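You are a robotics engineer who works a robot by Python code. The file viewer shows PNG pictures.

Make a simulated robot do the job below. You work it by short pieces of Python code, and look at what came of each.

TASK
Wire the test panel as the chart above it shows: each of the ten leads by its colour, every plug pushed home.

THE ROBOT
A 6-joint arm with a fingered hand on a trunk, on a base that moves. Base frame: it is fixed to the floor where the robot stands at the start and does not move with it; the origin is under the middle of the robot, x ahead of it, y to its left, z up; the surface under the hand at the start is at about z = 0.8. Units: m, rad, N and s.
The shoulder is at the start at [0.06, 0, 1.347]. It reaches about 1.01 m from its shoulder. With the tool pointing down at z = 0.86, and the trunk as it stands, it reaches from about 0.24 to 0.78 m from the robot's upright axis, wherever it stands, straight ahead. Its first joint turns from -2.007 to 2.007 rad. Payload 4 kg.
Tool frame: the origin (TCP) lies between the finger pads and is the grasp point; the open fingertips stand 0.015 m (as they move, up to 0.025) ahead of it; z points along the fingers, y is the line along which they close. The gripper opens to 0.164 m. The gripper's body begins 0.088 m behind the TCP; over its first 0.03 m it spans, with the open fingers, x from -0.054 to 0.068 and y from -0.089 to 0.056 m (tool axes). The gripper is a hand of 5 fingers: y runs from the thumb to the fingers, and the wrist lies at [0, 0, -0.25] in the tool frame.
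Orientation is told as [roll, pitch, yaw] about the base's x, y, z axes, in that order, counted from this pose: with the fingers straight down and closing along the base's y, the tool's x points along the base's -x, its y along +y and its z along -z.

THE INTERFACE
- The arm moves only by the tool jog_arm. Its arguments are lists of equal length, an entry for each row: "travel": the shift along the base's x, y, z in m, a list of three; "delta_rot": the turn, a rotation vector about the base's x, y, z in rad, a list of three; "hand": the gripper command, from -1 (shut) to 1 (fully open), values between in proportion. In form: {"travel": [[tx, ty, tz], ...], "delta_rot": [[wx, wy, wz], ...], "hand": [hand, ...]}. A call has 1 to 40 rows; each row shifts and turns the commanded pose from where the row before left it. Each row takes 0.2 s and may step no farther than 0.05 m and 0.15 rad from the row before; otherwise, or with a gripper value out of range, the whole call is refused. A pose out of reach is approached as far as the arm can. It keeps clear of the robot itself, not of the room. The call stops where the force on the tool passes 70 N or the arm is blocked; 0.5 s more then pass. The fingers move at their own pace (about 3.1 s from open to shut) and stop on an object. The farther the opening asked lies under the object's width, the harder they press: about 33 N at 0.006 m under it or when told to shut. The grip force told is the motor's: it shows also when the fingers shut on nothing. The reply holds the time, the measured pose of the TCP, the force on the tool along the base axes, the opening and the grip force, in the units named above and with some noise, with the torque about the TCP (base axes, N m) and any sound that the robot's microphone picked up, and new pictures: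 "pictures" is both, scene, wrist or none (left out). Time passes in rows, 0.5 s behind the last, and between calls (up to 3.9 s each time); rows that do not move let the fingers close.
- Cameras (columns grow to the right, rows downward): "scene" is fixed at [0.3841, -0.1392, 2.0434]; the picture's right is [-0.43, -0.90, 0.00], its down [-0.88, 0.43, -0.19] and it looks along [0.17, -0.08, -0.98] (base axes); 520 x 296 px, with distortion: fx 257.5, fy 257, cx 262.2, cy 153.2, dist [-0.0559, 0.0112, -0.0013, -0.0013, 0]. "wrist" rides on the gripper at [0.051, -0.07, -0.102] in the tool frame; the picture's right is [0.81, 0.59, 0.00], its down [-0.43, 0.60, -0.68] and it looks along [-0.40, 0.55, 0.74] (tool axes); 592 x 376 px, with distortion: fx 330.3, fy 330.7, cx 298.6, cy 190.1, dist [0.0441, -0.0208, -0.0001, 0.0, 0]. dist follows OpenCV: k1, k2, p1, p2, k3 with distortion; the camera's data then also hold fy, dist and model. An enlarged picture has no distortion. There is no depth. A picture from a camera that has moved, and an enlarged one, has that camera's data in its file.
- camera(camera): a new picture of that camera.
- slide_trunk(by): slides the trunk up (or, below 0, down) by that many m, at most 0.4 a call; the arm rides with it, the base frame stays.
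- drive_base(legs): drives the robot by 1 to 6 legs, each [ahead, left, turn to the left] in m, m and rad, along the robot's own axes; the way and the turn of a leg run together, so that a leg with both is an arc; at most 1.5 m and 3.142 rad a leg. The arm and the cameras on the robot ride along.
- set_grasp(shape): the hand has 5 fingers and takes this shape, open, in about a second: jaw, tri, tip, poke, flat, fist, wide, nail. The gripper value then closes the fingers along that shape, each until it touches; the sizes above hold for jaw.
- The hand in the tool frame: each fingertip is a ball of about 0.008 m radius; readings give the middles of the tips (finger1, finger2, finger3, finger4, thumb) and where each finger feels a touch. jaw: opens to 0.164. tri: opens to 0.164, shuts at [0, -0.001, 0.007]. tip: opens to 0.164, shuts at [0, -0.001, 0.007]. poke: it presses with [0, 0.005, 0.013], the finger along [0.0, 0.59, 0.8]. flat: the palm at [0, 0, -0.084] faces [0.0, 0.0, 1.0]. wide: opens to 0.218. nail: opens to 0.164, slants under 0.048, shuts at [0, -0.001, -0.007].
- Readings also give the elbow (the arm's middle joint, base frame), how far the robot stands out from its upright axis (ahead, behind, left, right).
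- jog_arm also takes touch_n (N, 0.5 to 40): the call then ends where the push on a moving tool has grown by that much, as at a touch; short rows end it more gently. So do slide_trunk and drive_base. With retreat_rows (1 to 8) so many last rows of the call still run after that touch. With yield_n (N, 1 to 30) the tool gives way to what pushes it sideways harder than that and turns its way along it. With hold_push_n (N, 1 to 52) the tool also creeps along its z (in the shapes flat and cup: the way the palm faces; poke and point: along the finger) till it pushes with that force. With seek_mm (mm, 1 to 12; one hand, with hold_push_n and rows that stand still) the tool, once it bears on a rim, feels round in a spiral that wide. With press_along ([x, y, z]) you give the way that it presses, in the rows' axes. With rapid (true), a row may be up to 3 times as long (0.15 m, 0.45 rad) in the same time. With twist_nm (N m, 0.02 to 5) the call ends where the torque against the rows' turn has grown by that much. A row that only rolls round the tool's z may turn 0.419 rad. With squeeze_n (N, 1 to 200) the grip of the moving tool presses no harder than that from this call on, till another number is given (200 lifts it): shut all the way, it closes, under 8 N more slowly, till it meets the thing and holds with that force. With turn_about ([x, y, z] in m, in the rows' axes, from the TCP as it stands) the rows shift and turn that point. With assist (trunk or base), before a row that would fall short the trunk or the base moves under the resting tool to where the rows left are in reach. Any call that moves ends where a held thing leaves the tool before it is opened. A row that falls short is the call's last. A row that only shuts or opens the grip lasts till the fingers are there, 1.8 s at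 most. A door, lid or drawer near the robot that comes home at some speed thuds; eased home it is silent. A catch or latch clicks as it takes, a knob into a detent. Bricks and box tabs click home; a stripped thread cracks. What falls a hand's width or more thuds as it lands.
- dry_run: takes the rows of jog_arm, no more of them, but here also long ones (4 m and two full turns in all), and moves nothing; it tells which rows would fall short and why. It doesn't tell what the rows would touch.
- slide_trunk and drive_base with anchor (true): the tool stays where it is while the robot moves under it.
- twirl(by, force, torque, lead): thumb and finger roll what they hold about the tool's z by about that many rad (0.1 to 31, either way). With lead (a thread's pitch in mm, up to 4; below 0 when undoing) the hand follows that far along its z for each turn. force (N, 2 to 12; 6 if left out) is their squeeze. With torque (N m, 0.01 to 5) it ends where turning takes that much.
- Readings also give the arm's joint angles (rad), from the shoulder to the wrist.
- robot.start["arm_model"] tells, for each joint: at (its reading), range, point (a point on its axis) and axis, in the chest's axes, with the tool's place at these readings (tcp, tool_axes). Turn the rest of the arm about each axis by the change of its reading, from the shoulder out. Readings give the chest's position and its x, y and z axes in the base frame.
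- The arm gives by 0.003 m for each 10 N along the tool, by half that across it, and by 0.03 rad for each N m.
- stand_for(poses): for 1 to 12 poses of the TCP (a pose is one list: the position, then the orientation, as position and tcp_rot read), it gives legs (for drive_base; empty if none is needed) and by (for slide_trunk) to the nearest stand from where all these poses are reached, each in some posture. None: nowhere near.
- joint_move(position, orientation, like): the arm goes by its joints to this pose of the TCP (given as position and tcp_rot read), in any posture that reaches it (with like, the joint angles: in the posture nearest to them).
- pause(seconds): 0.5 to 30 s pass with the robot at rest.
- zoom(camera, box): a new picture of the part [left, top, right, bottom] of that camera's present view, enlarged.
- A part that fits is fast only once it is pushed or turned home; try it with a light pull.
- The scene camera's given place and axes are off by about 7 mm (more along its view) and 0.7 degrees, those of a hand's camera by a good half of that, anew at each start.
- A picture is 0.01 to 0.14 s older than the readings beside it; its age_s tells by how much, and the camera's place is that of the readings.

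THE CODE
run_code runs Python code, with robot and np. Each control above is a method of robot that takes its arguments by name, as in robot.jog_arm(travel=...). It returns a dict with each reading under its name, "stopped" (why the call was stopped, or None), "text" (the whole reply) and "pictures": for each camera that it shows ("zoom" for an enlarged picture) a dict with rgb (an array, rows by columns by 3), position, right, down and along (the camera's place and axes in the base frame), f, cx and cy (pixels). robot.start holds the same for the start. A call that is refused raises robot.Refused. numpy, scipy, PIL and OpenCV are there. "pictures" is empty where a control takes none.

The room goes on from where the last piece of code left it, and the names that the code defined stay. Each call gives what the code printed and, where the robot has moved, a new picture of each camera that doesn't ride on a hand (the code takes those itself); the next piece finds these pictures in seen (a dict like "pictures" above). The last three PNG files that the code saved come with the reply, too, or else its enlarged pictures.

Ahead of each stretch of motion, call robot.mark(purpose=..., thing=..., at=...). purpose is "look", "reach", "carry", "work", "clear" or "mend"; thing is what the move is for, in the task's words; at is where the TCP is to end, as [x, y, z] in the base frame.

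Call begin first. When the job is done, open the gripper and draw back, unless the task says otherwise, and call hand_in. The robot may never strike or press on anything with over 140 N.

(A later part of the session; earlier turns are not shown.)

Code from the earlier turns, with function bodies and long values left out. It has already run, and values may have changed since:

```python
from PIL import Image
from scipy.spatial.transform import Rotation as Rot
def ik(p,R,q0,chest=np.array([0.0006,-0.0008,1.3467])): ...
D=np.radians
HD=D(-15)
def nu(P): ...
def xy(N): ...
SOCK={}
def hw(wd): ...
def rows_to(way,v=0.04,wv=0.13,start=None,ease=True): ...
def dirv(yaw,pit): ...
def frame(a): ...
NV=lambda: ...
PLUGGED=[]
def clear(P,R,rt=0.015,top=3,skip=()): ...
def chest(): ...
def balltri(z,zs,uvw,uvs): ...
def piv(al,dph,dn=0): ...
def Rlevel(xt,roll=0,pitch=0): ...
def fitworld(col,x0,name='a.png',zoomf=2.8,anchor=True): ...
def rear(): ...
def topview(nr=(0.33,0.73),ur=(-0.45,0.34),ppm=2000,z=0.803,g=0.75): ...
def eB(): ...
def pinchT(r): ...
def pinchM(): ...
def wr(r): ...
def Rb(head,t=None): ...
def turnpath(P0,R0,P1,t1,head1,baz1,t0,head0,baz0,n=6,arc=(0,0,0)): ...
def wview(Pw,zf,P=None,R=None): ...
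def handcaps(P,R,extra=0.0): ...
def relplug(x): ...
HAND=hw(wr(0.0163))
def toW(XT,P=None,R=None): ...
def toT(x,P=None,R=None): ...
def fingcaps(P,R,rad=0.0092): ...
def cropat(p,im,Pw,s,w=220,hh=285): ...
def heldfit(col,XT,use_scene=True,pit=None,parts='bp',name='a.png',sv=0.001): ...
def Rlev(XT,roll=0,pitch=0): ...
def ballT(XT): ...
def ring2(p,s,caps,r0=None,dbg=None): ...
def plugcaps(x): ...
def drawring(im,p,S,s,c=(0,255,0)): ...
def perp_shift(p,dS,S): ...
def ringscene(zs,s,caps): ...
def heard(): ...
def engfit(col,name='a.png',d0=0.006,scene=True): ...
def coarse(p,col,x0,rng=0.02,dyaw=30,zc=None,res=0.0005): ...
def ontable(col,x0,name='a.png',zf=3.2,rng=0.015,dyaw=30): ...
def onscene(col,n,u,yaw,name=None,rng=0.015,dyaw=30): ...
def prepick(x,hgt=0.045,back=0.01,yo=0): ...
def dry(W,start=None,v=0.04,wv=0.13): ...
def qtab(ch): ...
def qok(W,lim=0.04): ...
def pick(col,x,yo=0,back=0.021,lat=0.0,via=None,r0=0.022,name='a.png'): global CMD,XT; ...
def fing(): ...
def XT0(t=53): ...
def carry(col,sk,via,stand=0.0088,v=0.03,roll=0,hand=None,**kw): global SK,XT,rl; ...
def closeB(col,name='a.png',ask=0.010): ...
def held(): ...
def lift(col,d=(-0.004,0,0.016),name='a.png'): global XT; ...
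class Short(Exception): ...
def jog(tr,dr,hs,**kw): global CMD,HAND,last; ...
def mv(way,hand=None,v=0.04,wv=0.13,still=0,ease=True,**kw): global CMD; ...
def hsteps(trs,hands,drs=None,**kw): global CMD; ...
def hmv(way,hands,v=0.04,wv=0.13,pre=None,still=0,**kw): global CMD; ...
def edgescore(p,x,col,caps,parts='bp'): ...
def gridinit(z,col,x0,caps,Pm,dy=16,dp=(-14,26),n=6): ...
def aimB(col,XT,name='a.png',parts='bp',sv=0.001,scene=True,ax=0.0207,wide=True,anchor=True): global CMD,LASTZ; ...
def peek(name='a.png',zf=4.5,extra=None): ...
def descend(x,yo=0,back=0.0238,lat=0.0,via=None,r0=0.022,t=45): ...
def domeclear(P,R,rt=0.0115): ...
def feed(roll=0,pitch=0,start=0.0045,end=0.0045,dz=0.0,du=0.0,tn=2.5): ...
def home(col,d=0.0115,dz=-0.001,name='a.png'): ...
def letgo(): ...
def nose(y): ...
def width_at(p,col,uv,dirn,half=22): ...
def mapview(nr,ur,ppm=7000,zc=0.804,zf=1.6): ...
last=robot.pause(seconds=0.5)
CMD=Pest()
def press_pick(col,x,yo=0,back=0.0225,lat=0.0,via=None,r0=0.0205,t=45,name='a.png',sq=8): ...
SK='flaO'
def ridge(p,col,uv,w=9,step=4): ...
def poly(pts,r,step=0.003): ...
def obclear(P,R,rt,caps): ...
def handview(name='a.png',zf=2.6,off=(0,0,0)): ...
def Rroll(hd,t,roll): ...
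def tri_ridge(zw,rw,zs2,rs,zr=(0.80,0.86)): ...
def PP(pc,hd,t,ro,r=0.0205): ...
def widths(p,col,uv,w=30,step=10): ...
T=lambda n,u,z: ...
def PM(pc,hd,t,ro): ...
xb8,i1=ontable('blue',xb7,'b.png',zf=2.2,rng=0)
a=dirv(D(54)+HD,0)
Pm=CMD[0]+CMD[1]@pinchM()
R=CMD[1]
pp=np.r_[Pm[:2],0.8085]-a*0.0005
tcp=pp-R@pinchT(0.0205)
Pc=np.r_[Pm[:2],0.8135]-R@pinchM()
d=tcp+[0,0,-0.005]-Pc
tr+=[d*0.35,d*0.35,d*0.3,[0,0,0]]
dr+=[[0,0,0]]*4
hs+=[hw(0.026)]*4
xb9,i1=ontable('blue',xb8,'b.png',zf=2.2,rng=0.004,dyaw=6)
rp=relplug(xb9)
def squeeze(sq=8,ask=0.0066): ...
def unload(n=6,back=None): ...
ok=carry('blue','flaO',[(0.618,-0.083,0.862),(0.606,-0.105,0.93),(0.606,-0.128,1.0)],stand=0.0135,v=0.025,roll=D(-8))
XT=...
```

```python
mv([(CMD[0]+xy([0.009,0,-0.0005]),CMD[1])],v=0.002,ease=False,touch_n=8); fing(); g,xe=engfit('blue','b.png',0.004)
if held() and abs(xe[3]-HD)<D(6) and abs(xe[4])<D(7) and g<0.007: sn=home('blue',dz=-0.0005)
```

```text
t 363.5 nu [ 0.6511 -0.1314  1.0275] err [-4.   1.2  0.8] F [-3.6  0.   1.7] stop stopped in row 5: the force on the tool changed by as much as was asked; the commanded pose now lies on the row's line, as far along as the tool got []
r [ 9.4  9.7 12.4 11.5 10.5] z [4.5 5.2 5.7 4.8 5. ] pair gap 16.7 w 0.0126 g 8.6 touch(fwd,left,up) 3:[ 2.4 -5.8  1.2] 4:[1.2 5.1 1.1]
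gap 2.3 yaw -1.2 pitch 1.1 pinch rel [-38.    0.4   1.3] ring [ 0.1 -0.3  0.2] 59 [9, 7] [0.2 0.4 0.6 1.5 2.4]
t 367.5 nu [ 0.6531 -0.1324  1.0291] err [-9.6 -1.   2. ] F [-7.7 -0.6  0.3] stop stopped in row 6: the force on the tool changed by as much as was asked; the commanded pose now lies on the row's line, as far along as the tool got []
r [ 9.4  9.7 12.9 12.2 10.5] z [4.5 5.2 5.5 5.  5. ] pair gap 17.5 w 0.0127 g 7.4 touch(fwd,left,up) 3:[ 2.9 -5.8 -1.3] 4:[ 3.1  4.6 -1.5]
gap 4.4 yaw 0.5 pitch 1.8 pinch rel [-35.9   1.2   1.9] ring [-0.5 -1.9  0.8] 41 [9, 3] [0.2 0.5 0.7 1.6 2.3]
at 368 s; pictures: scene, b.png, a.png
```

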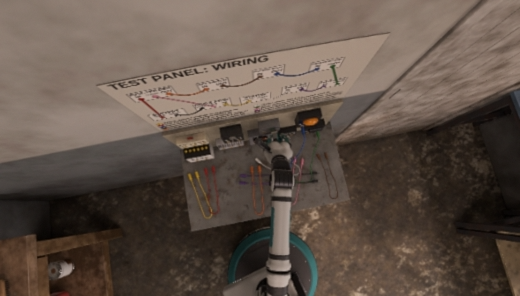

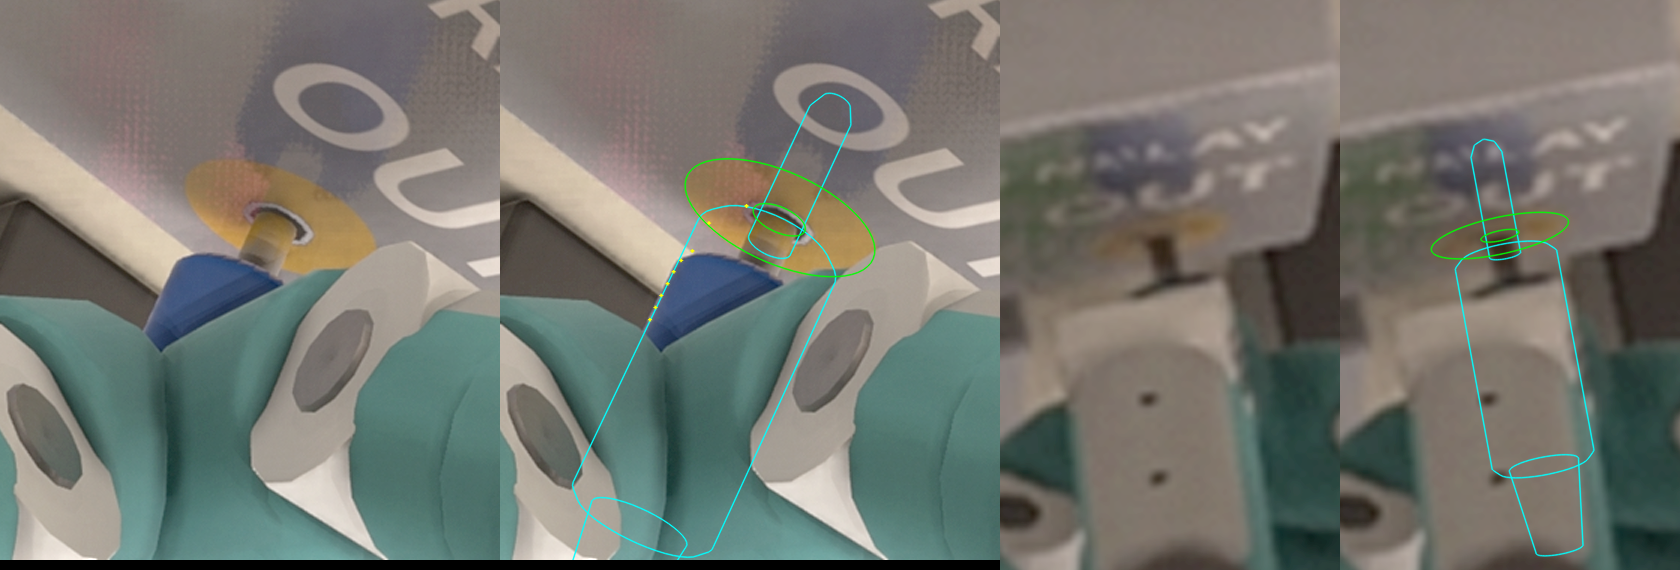

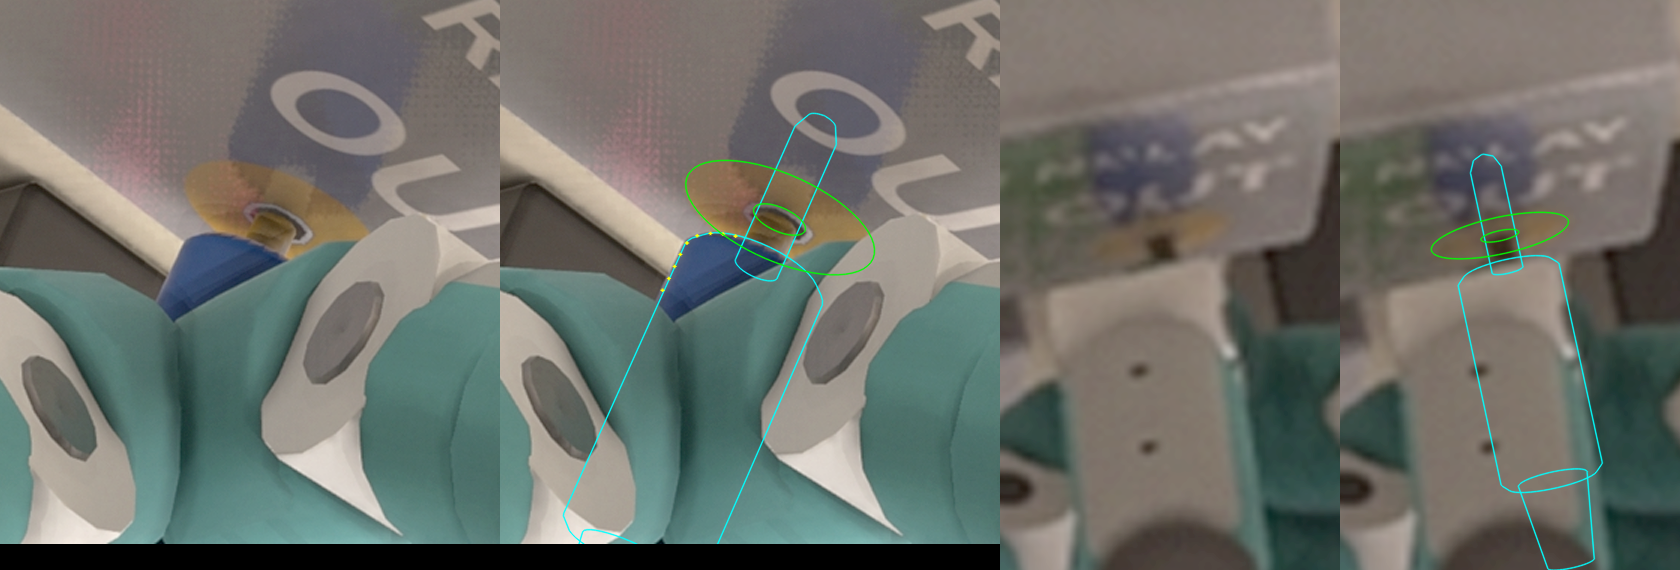

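```python
mv([(CMD[0]+xy([0.002,-0.0005,-0.002]),CMD[1]),(CMD[0]+xy([0.010,-0.0005,-0.003]),CMD[1])],v=0.002,ease=False,touch_n=15); fing(); g,xe=engfit('blue','a.png',0.002)
```

```text
t 371.4 nu [ 0.659  -0.1312  1.0269] err [-4.1  1.8  0.8] F [-16.3  -0.5   2.8] stop None ['heard: snap']
r [ 9.4  9.3 13.7 12.5 10.4] z [4.5 5.1 5.9 5.3 5.2] pair gap 17.3 w 0.0107 g 4.8 touch(fwd,left,up) 3:[ 2.8 -4.8 -0.6] 4:[ 3.5  5.6 -0.2]
gap 2.0 yaw 1.2 pitch 0.1 pinch rel [-30.7   0.3  -0.2] ring [0. 0. 0.] None [6, 0] [0.2 0.6 0.7 2.2 2.6]
at 371 s; pictures: scene, a.png
```

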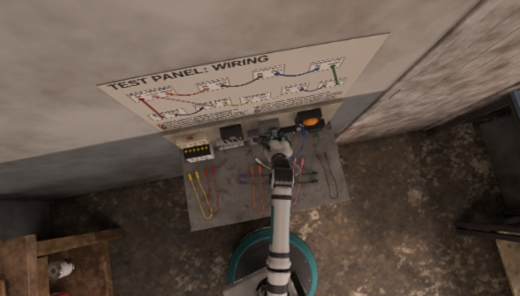

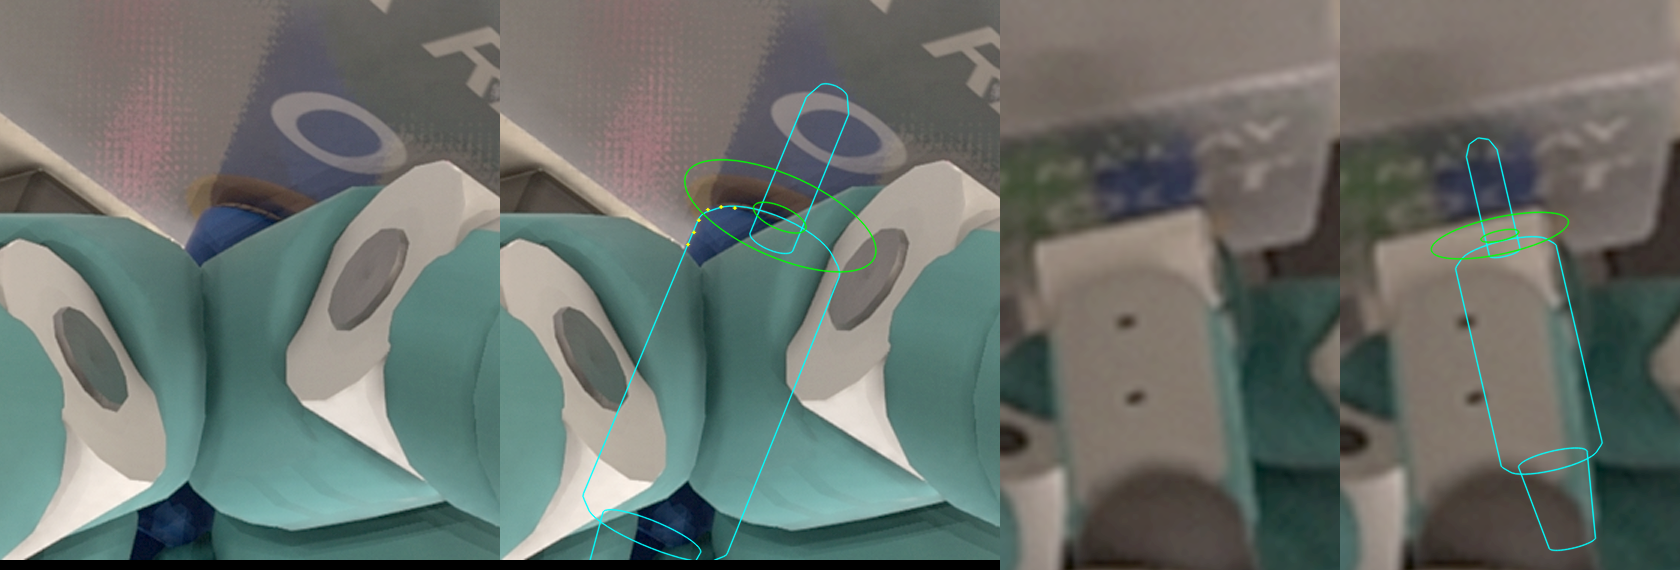

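```python
F=-nu(last['contact_force'])[0]; mv([(CMD[0]-NV()*(F*0.00045+0.004)+[0,0,0.0012],CMD[1])],v=0.004,ease=False); fing(); g,xe=engfit('blue','a.png',0.0008)
```

```text
t 372.5 nu [ 0.656  -0.1316  1.0267] err [ 4.3  1.3 -0.5] F [ 2.1 -0.3  2.4] stop None []
r [10.  10.2 11.6 10.5 11.2] z [5.3 5.1 5.1 4.8 5.8] pair gap 15.1 w 0.0108 g 7.5 touch(fwd,left,up) 3:[ 3.  -6.1 -0.2]
gap 1.9 yaw 3.7 pitch -1.2 pinch rel [-33.    0.2   1.3] ring [0. 0. 0.] None [9, 3] [0.2 0.4 0.6 1.8 2.3]
at 373 s; pictures: scene, a.png
```

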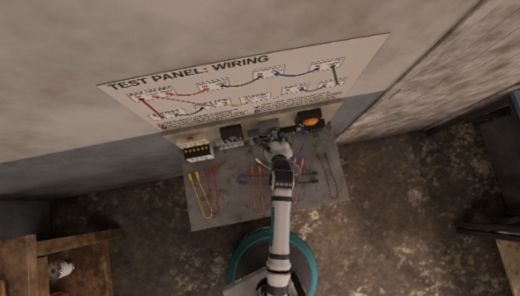

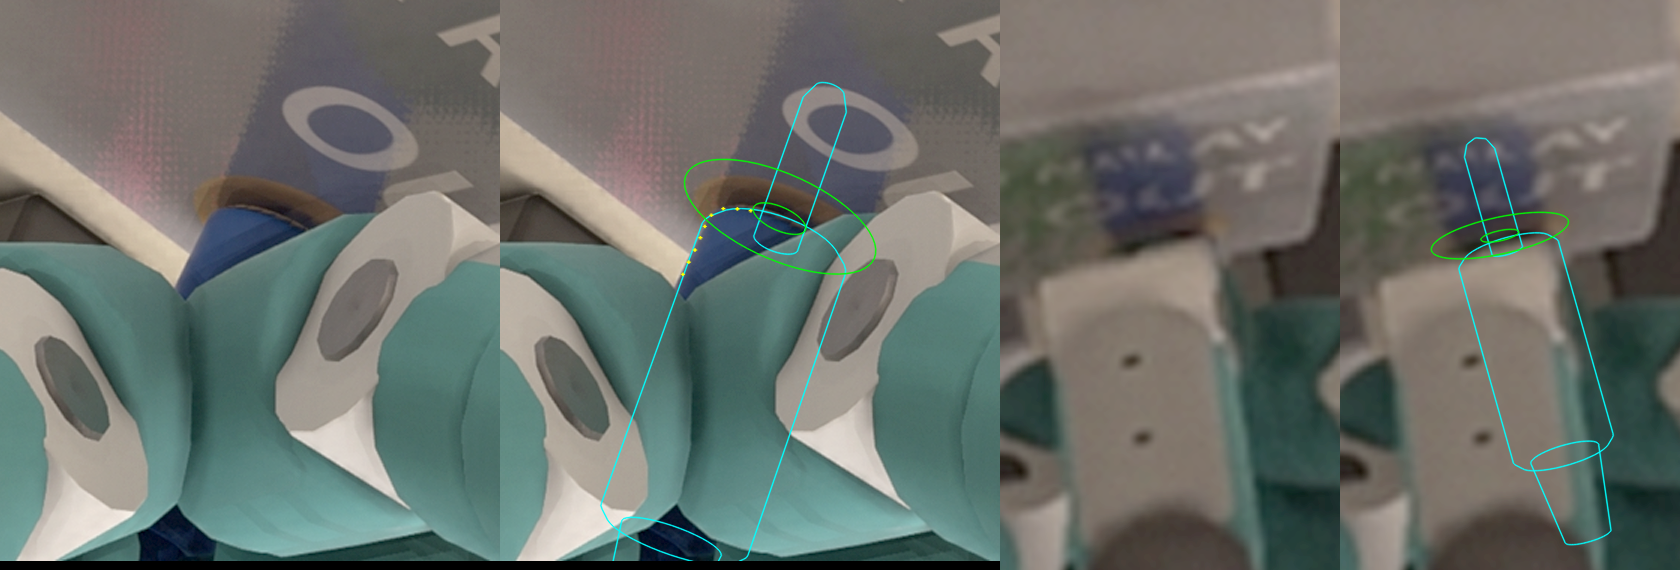

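```python
PLUGGED.append('flaO')
xo2,i1=onscene('orange',0.573,-0.043,-5,None,rng=0.008,dyaw=12); xo1,i2=onscene('orange',0.579,-0.007,-4,None,rng=0.008,dyaw=12); xw1,i3=onscene('white',0.6065,-0.049,18,None,rng=0.008,dyaw=12)
Image.fromarray(np.hstack([i1,i2,i3])).save('b.png'); Image.fromarray(topview(ppm=1800)).save('a.png')
```

```text
orange nu [ 0.5734 -0.0423  0.8065] yaw -5.2 [74] 0.92 [0.2 0.1 0.4 0.5 1.7]
orange nu [ 0.5783 -0.0062  0.8066] yaw -4.3 [76] 0.85 [0.2 0.1 0.4 0.4 1.7]
white nu [ 0.6139 -0.0418  0.8065] yaw 39.7 [76] 0.27 [0.2 0.1 0.4 0.4 1.7]
at 373 s; pictures: b.png, a.png
```

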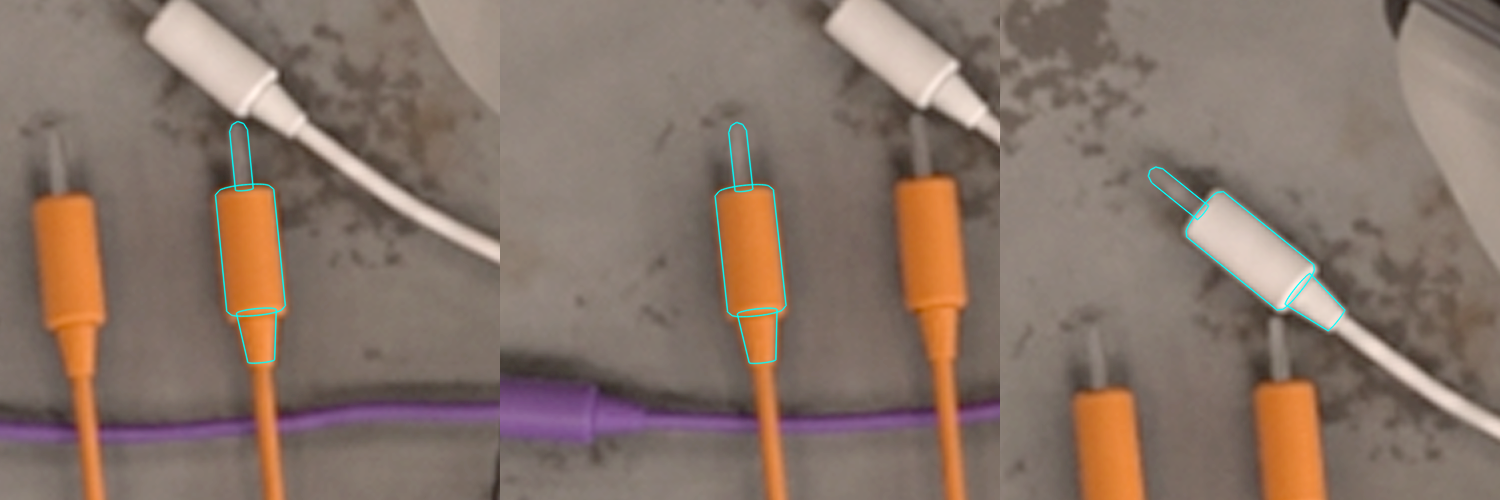

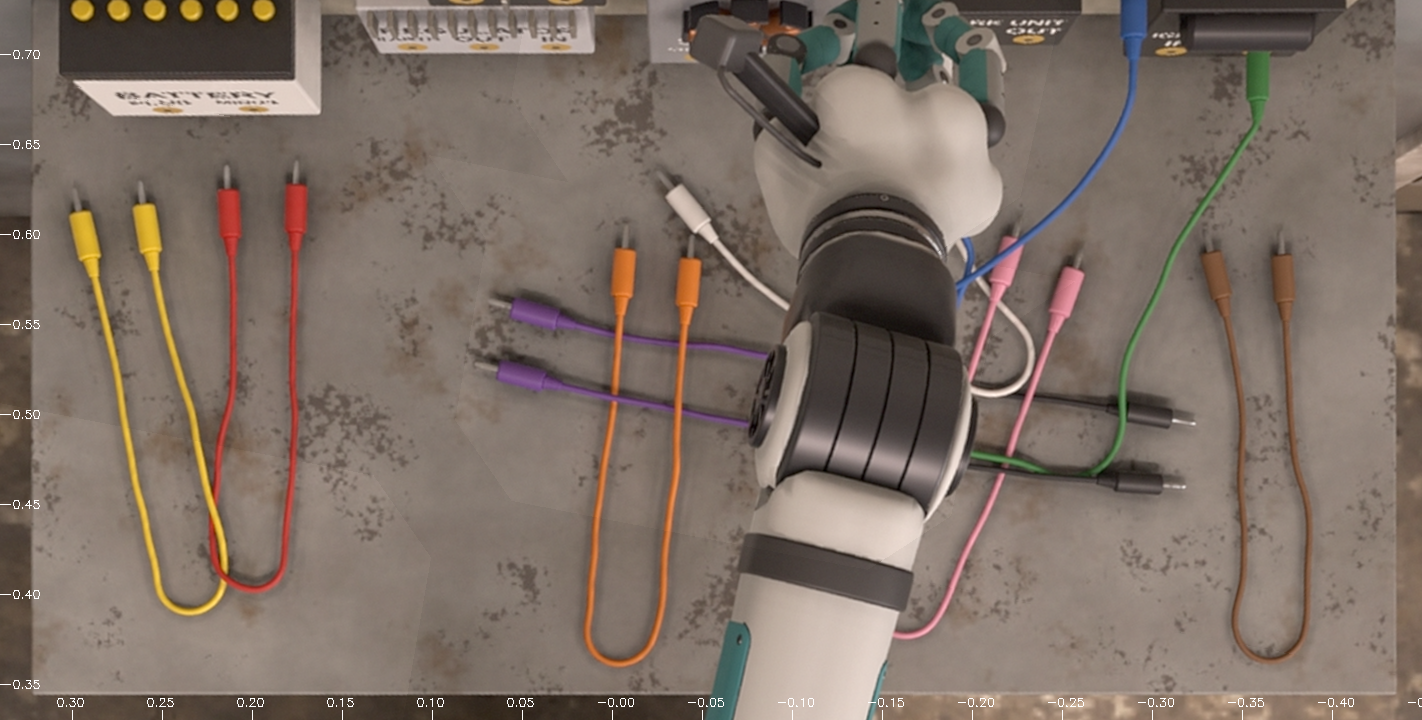

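```python
print(last['joint angles'])
def homepose(sk,t=50,roll=0,stand=0.0):
    R=Rot.from_rotvec(NV()*D(roll)).as_matrix()@Rb(HD,t); return SOCK[sk]-NV()*(0.032+stand)-R@pinchT(0.012),R
def qpath(W,cz,q=None,start=None,show=True):
    c=chest().copy(); c[2]=cz; q=np.array(last['joint angles']) if q is None else q; P0=start or CMD
    for dz in np.linspace(0,1,6): q,e=ik(*P0,q,chest()*(1-dz)+c*dz)
    out=[]
    for w in W:
        Q=[]
        for P,R in rows_to([w],0.015,0.06,start=P0,ease=False)[2]: q,e=ik(P,R,q,c); Q.append(q)
        Q=np.array(Q); out.append((q.copy(),np.abs(Q[:,5]).min())); P0=w
        if show: print('   ',np.round(q,2),'min|q6|',round(np.abs(Q[:,5]).min(),2))
    return out
for cz in (0.814,0.75):
    print(cz); qpath([prepick(xo2),prepick(xo2,0,0),homepose('keyI',50,-8,0.03),homepose('keyI',50,-8),prepick(xo1),prepick(xo1,0,0),homepose('fusO',50,-8,0.03),homepose('fusO',50,-8)],cz)
```

```text
[0.497, 0.155, 0.0, 1.426, 0.127, 0.714, 1.522]
0.814
    [ 0.35 -0.1   0.    2.08  0.02  0.38  1.86] min|q6| 0.38
    [ 0.35 -0.02  0.    2.12  0.03  0.27  1.85] min|q6| 0.27
    [ 0.09  0.    0.    1.65 -0.35  0.66  2.17] min|q6| 0.29
    [ 0.1   0.09  0.    1.55 -0.34  0.66  2.14] min|q6| 0.66
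    [ 0.27 -0.09  0.    2.07 -0.11  0.38  2.03] min|q6| 0.38
    [ 0.27 -0.02  0.    2.11 -0.15  0.27  2.07] min|q6| 0.27
    [-0.11  0.11  0.    1.49 -0.52  0.79  2.41] min|q6| 0.29
    [-0.09  0.19  0.    1.39 -0.5   0.8   2.37] min|q6| 0.79
0.75
    [ 0.35 -0.14  0.    1.96  0.01  0.54  1.86] min|q6| 0.54
    [ 0.35 -0.09  0.    2.01  0.02  0.43  1.86] min|q6| 0.43
    [ 0.09  0.02  0.    1.47 -0.3   0.81  2.09] min|q6| 0.45
    [ 0.1   0.11  0.    1.37 -0.28  0.82  2.07] min|q6| 0.81
    [ 0.27 -0.13  0.    1.95 -0.08  0.55  1.99] min|q6| 0.55
    [ 0.27 -0.08  0.    2.01 -0.09  0.43  2.01] min|q6| 0.43
    [-0.11  0.14  0.    1.3  -0.46  0.93  2.31] min|q6| 0.46
    [-0.09  0.23  0.    1.19 -0.43  0.95  2.27] min|q6| 0.94
at 373 s; pictures: none, as the robot has not moved
```

```python
def prepick(x,hgt=0.04,back=0.008,yo=0,t=45):
    a=dirv(x[3],0); R=Rb(x[3]+yo,t); return x[:3]-a*(0.0213+back)-R@pinchT(0.022)+[0,0,hgt],R
def blend(W0,pts,R1):
    """way points (table frame) with the turn spread over the way"""
    P0,R0=W0; P=[P0]+[xy(p) if len(p)==3 else p[0] for p in pts]; L=np.r_[0,np.cumsum(np.linalg.norm(np.diff(P,axis=0),axis=1))]; S=Rot.from_matrix(R1@R0.T).as_rotvec()
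    return [(p,Rot.from_rotvec(S*l/L[-1]).as_matrix()@R0) for p,l in zip(P[1:],L[1:])]
def leave_to(col,x,via,t=45,yo=0,hgt=0.04,op=0.046,what='',v=0.03,name='a.png',fit=True):
    Pp,Rp=prepick(x,hgt,0.008,yo,t); pre=letgo(); P1=CMD[0]+np.sum([p[0] for p in pre],0); first=(P1+xy([-0.018,0,0.012]),CMD[1])
    W=[first]+blend(first,list(via)+[(Pp,)],Rp)
    print('clear',min(clear(P,R,0.028,1,skip=('plug_'+SK,))[0] for P,R in rows_to(W,0.015,0.1,start=(P1,CMD[1]))[2]))
    if not qok(W): return None
    robot.mark(purpose='clear',thing='plug in '+SK,at=first[0].tolist())
    hmv([first],[hw(0.034)],v=0.02,pre=pre) if False else None
    robot.mark(purpose='reach',thing=what,at=Pp.tolist())
    hmv(W,[hw(0.034),hw(0.04),hw(op)],v=v,pre=pre,still=1)
    if fit: return ontable(col,x,name,rng=0.008,dyaw=12)[0]
xo2=leave_to('orange',xo2,[(0.60,-0.085,1.03),(0.57,-0.05,0.94)],t=38,what='orange lead, first plug')
```

```text
clear (20.4, 'fla', 'f1.0')
t 376.0 nu [ 0.5571 -0.0411  0.8603] err [ 3.2 -0.5 -2.8] F [ 0.3 -0.1  0.1] stop None [] q [0.356, -0.033, 0.0, 1.979, 0.033, 0.518, 1.845]
orange nu [ 0.5706 -0.0428  0.8074] d [-2.8 -0.4  0.9] yaw -6.5 pitch -4.5 [64] 0.59 [0.1 0.1 0.4 0.5 1.5]
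at 376 s; pictures: scene, a.png
```

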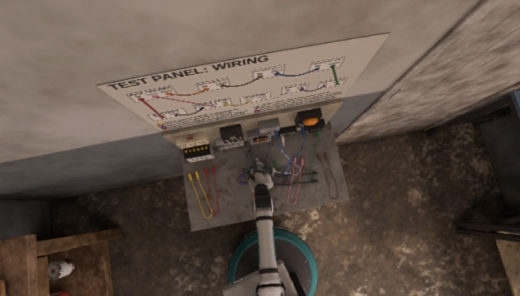

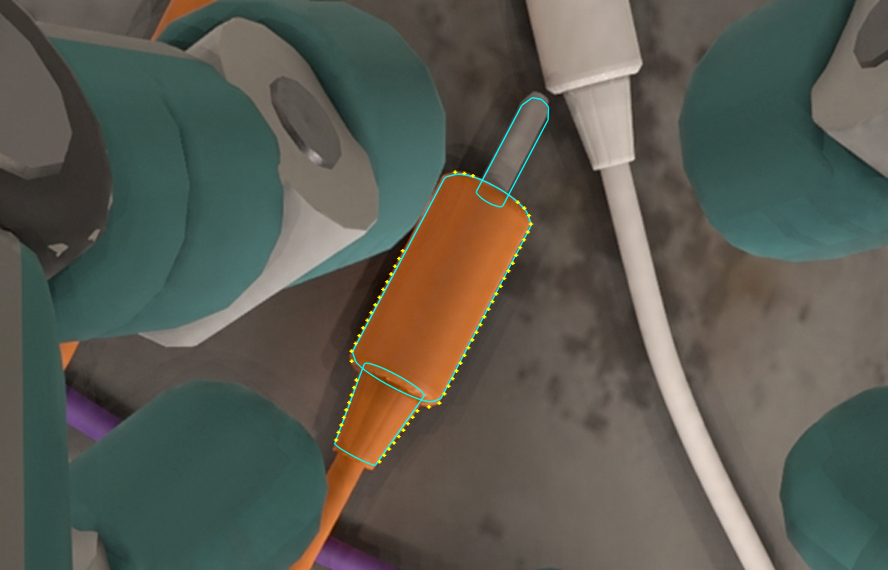

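```python
for i in range(3):
    r=robot.camera(camera='wrist'); print(r.get('time_s'),r.get('position'),r.get('joint angles'),np.round(r['pictures']['wrist']['position'],4))
print(last['position'],last['joint angles'],CMD[0])
```

```text
None None None [ 0.5385 -0.1264  0.9833]
None None None [ 0.5385 -0.1264  0.9833]
None None None [ 0.5385 -0.1264  0.9833]
[0.5284, -0.1793, 0.8608] [0.356, -0.033, 0.0, 1.979, 0.033, 0.518, 1.845] [ 0.528  -0.1775  0.8616]
at 376 s; pictures: none, as the robot has not moved
```

```python
def down2(col,x,yo=0,t=45,back=0.0212,lat=0.0,r0=0.021,ro=0,deep=0.0068,name='b.png'):
    a=dirv(x[3],0); l=frame(a)[0]; R=Rroll(np.degrees(x[3]+yo-HD),t,ro); pp=x[:3]-a*back+l*lat; pp[2]=0.8085; tcp=pp-R@pinchT(r0)
    via=[np.array([0,0,0.016])-a*0.002] if CMD[0][2]-tcp[2]>0.02 else []
    W=[(tcp+v,R) for v in via]+[(tcp+[0,0,0.005],R)]
    tr,dr,ps=rows_to(W,0.007,0.07,start=CMD,ease=False); n0=len(tr); d=0.005+deep; tr+=[[0,0,-d*f] for f in (0.28,0.25,0.2,0.15,0.12)]; dr+=[[0,0,0]]*5
    hsteps(tr,[hw(wr(r0))]*len(tr),dr,touch_n=15); fing()
    x1,i1=ontable(col,x,name,zf=2.4,rng=0.004,dyaw=6); rp=relplug(x1); print('rel',rp,'Fz',last['contact_force'][2])
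    ok=last['contact_force'][2]>4.5 and abs(rp[1])<2.2 and -22.3<rp[0]<-17.8 and rp[2]<6 and abs(x1[3]-x[3]-yo)<D(9)
    if not ok: print('NOT AS PLANNED')
    return ok,x1
def take(col,what,sk,tin=50,name='a.png'):
    global XT,SK
    if not squeeze(): print('(no touch yet)')
    SK=sk; robot.mark(purpose='carry',thing=what,at=(SOCK[sk]-NV()*0.05).tolist())
    ok=unload(); XT=heldfit(col,XT0(tin),True,name=name); print('in-hand pitch',round(np.degrees(np.arcsin(XT[5])),1)); return ok
ok,xo2=down2('orange',xo2,t=37)
if ok: take('orange','orange lead, first plug, to KEY SWITCH IN','keyI',44)
```

```text
t 378.8 nu [ 0.5593 -0.041   0.8216] F [-4.  -0.1 10.9] stop None []
r [20.9 21.5 18.9 18.5 21.2] z [7.  6.9 5.3 5.5 7.4] pair gap 23.4 w 0.0251 g 0.1 touch(fwd,left,up) 3:[ -1.1 -12.8  -8.7] 4:[-1.5 10.2 -9. ]
orange nu [ 0.5729 -0.0425  0.8072] d [ 2.3  0.3 -0.2] yaw -5.5 pitch -3.7 [44] 0.54 [0.1 0.2 0.4 0.6 1.5]
rel [-21.9   0.8   1.2] Fz 10.9
t 379.9 nu [ 0.5584 -0.0405  0.8174] F [-2.8 -0.1  7.3] stop None []
r [12.3 12.4 12.7 11.9 12.2] z [7.5 6.5 5.6 6.6 7.6] pair gap 17.5 w 0.0084 g 0.1 touch(fwd,left,up) 3:[ 1.3 -6.7 -2.9] 4:[ 0.4  8.  -3.4]
NO HOLD
(no touch yet)
t 382.0 nu [ 0.5594 -0.041   0.827 ] F [ 0.3 -0.1 -0.3] stop None []
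r [12.3 12.1 13.6 13.5 12.2] z [7.5 7.1 6.5 8.3 7.6] pair gap 17.7 w 0.0071 g 0.0 touch(fwd,left,up) 3:[ 1.4 -4.  -1.6] 4:[ 1.4  3.2 -1.3]
NO HOLD
held: yaw -6.6 pitch -4.7 pinch [-19.8  -0.2   0.6] [37, 17] 0.29 [0.2 0.3 0.7 0.5 1.3] [ 0.5 -0.   0.1]
in-hand pitch 42.3
at 382 s; pictures: scene, b.png, a.png
```

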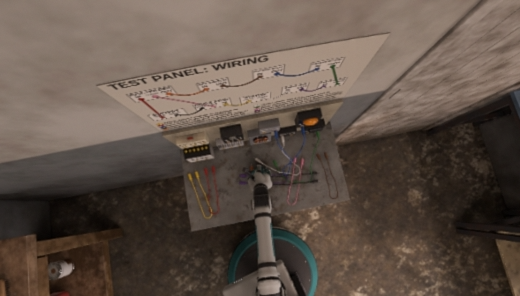

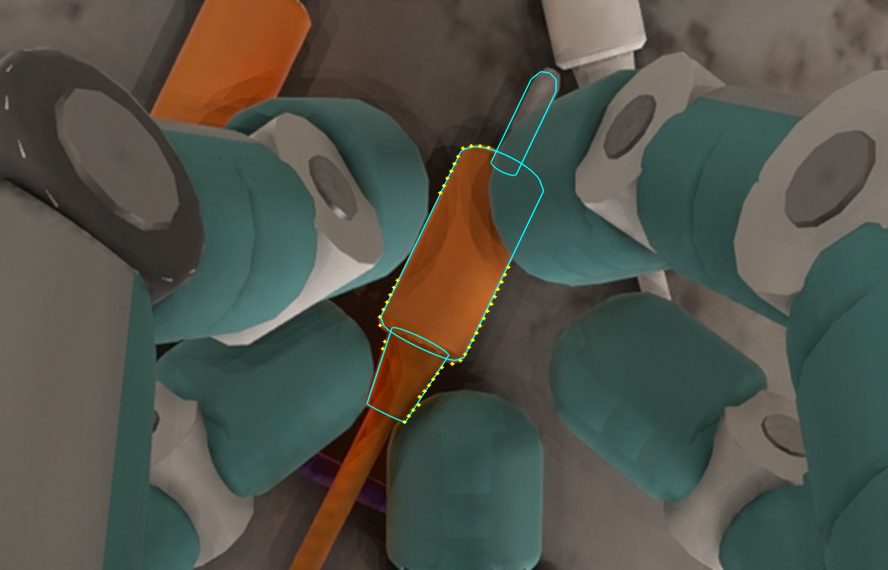

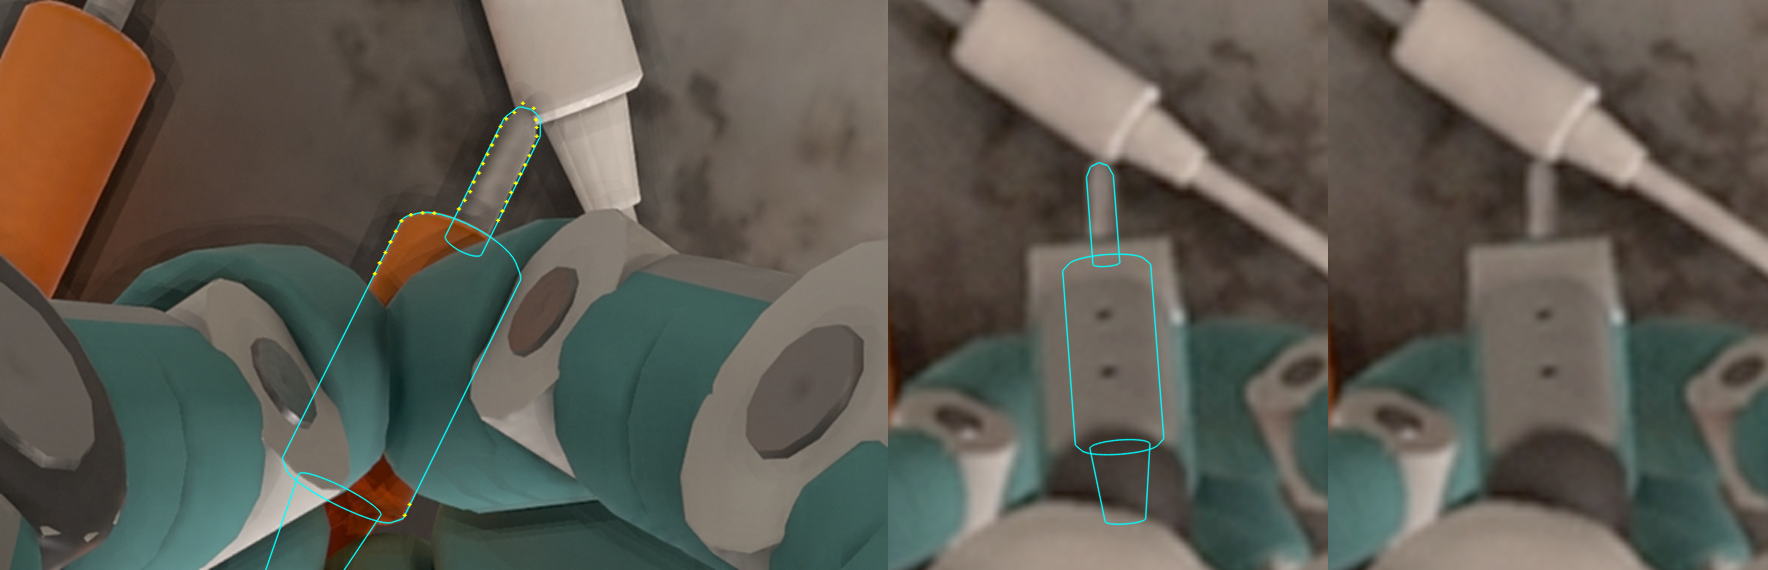

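```python
print(nu(CMD[0]+CMD[1]@pinchM()))
hsteps([[0,0,-0.003],[0,0,-0.002],[0,0,0],[0,0,0],[0,0,0],[0,0,0]],[HAND,HAND,hw(0.0135),hw(0.0135),hw(0.0066),hw(0.0066)],squeeze_n=8); fing(); print(nu(CMD[0]+CMD[1]@pinchM()))
```

```text
[ 0.5558 -0.0403  0.8148]
t 384.2 nu [ 0.5595 -0.042   0.8228] F [ 0.1 -0.   0.1] stop None []
r [12.1 12.1 12.8 13.5 12.2] z [7.1 7.1 7.9 8.3 7.6] pair gap 16.8 w 0.0058 g 0.1 touch(fwd,left,up) 3:[ 1.4 -4.2  0.7] 4:[ 1.6  3.7 -0.8]
[ 0.5565 -0.041   0.8102]
at 384 s; pictures: scene
```

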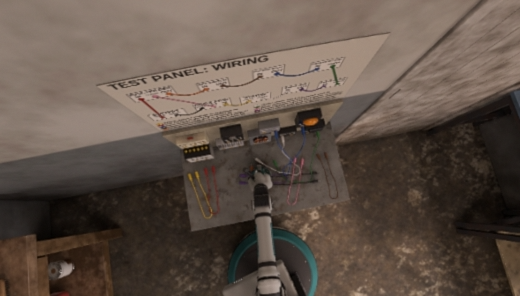

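```python
hsteps([[0,0,0],[0,0,0],[0,0,-0.0015],[0,0,-0.001],[0,0,0],[0,0,0]],[hw(0.019)]*2+[hw(0.0066)]*4,squeeze_n=6); fing(); print(nu(CMD[0]+CMD[1]@pinchM())); handview('b.png',zf=2.2);
```

```text
t 386.2 nu [ 0.5593 -0.0413  0.8203] F [-0.4  0.1  1.3] stop None []
r [10.7 10.5 14.6 11.6 10.1] z [6.2 5.1 4.7 4.9 5.2] pair gap 17.0 w 0.0108 g 5.5 touch(fwd,left,up) 3:[ 1.3 -6.4  0.2]
[ 0.5541 -0.0417  0.8103]
at 386 s; pictures: scene, b.png
```

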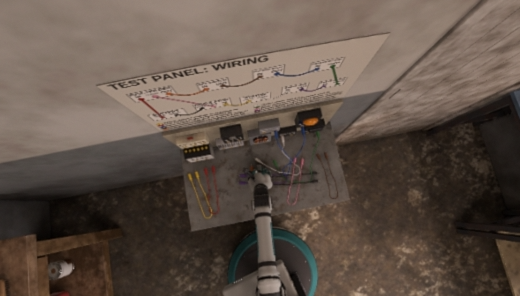

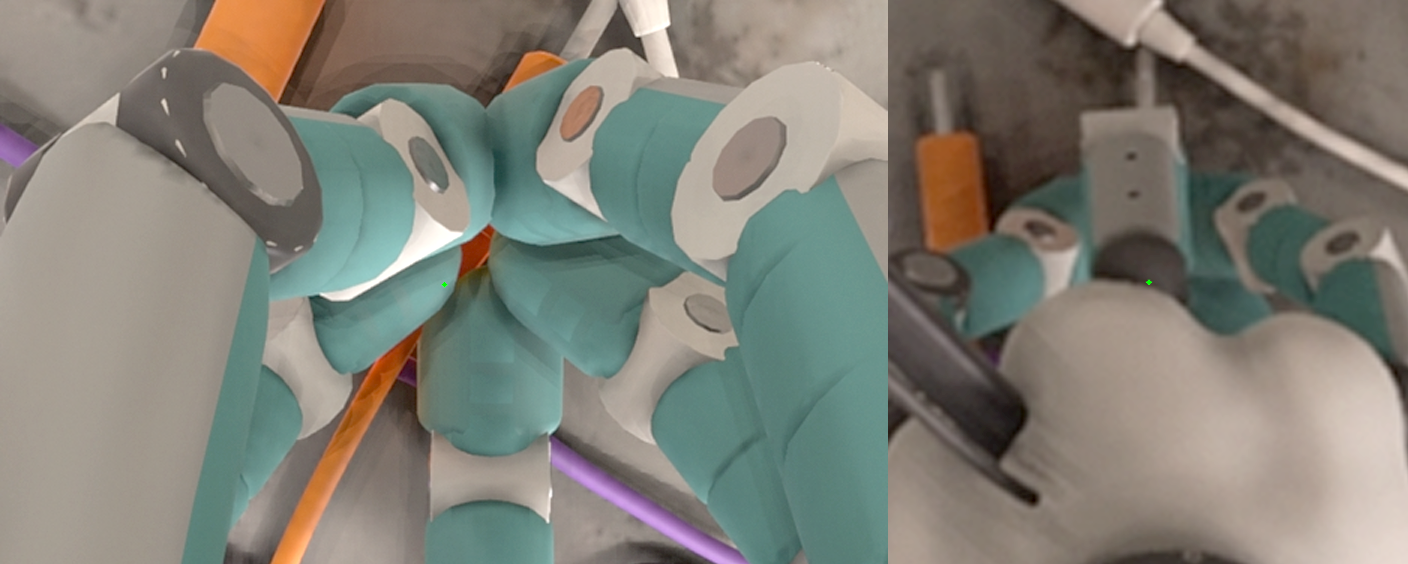

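```python
hsteps([[0,0,0.0012]]*2+[[0,0,0.002],[0,0,0.003],[0,0,0.003]],[HAND]*5,squeeze_n=8); fing(); XT=heldfit('orange',XT0(44),True,name='a.png'); print('in-hand pitch',round(np.degrees(np.arcsin(XT[5])),1))
```

```text
t 387.7 nu [ 0.56   -0.0407  0.831 ] F [-0.4  0.5  0.5] stop None []
r [10.5  9.2 13.9 11.1 10.1] z [4.7 5.6 4.3 4.5 5.2] pair gap 16.3 w 0.0103 g 7.7 touch(fwd,left,up) 
held: yaw -11.5 pitch -6.1 pinch [-20.6  -0.5   0.3] [32, 20] 0.34 [0.1 0.3 0.7 0.5 1. ] [ 0.6 -0.5  0.1]
in-hand pitch 43.6
at 388 s; pictures: scene, a.png
```

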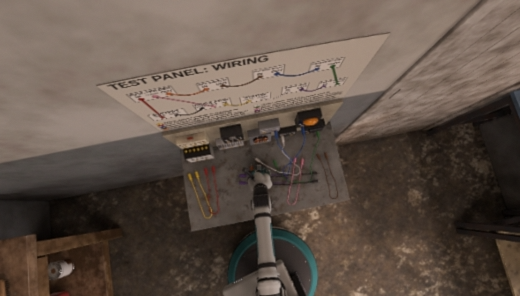

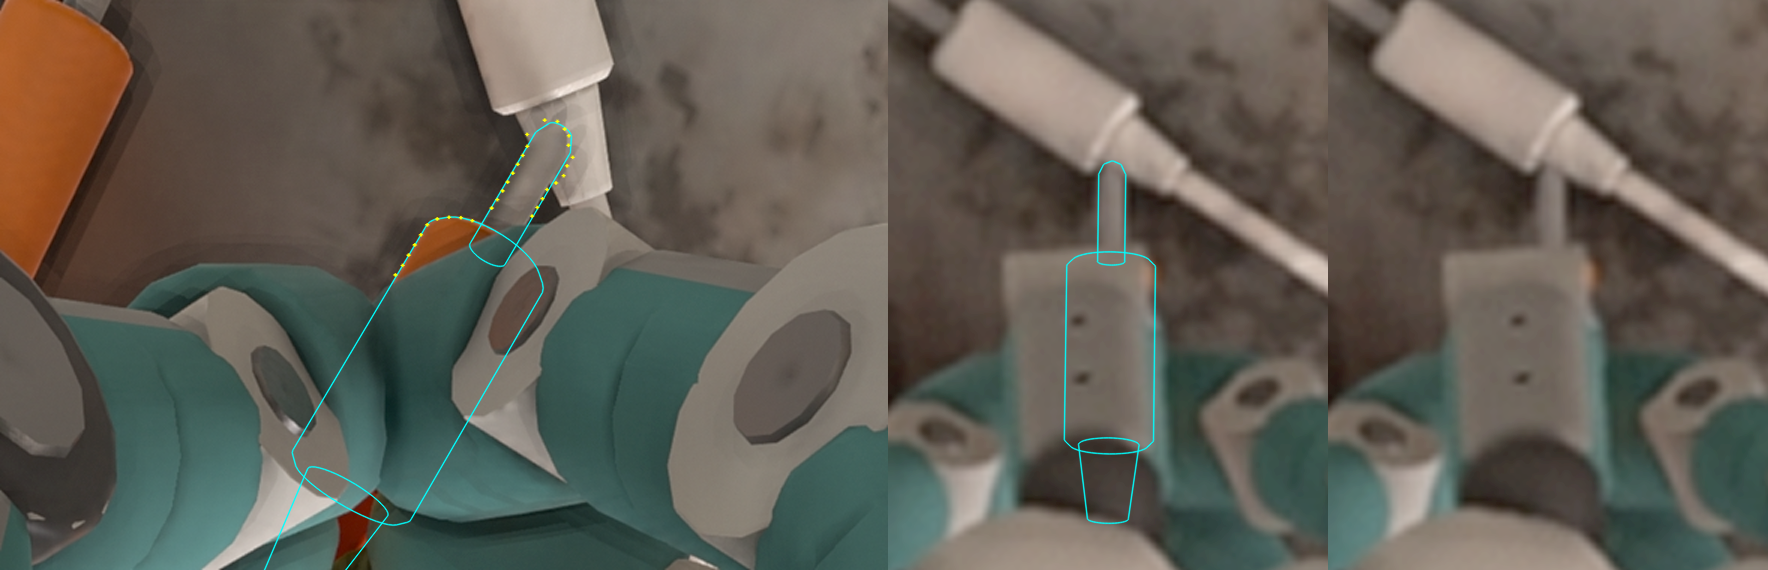

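```python
def held():
    ok=last['grasp_force']>2.5 and last['width']>0.0085
    if not ok: print('NO HOLD')
    return ok
robot.mark(purpose='carry',thing='orange lead, first plug, to KEY SWITCH IN',at=(SOCK['keyI']-NV()*0.05).tolist())
ok=carry('orange','keyI',[(0.562,-0.033,0.865),(0.582,0.02,0.945),(0.598,0.055,1.0)],stand=0.0135,v=0.028,roll=D(-8))
if ok and held(): XT,rl=aimB('orange',XT)
```

```text
clear (22.5, 'keyk', 'f1.1') home [(1.3, 'keyk', 'f2.1'), (2.3, 'key', 'f1.1')]
t 390.2 nu [0.6243 0.0646 1.0111] err [ 0.  -0.3 -0.1] F [-0.3 -0.1 -0.5] stop None []
r [13.1 11.8 13.  13.1 11.8] z [6.1 6.6 7.  6.5 6.5] pair gap 14.3 w 0.0064 g 0.1 touch(fwd,left,up) 
NO HOLD
at 390 s; pictures: scene
```

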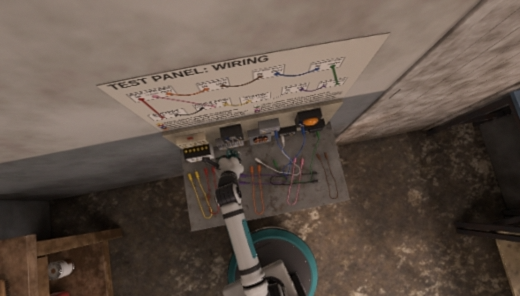

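```python
print(last['text']); Image.fromarray(topview(ppm=1800)).save('a.png'); handview('b.png',zf=1.8);
```

```text
time_s: 390.2
position: [0.6199, -0.0922, 1.012]
tcp_rot: [-0.103, 0.752, 2.682]
contact_force: [-0.3, 0.0, -0.5]
ft_torque: [-0.01, 0.04, -0.02]
width: 0.0064
grasp_force: 0.1
shape: jaw
fingertips: [[0.0125, -0.0038, 0.0061], [0.0074, 0.0092, 0.0066], [-0.0085, 0.0098, 0.007], [-0.0125, -0.0039, 0.0065], [0.0002, -0.0118, 0.0065]]
joint angles: [0.124, 0.075, 0.0, 1.515, -0.175, 0.808, 1.937]
elbow: [0.0521, 0.01, 1.1634]
joints allow a turn about the tool's z of: [1.047, -4.887]
trunk travel left (down, up): [-0.342, 0.648]
robot x, y, heading: [-0.0741, 0.016, -0.0]
stands out: [0.72, 0.336, 0.308, 0.308]
chest position: [-0.0704, 0.0171, 0.8145]
chest axes: [[1.0, 0.0, -0.0011], [0.0, 1.0, -0.0006], [0.0011, 0.0006, 1.0]]
at 390 s; pictures: a.png, b.png
```

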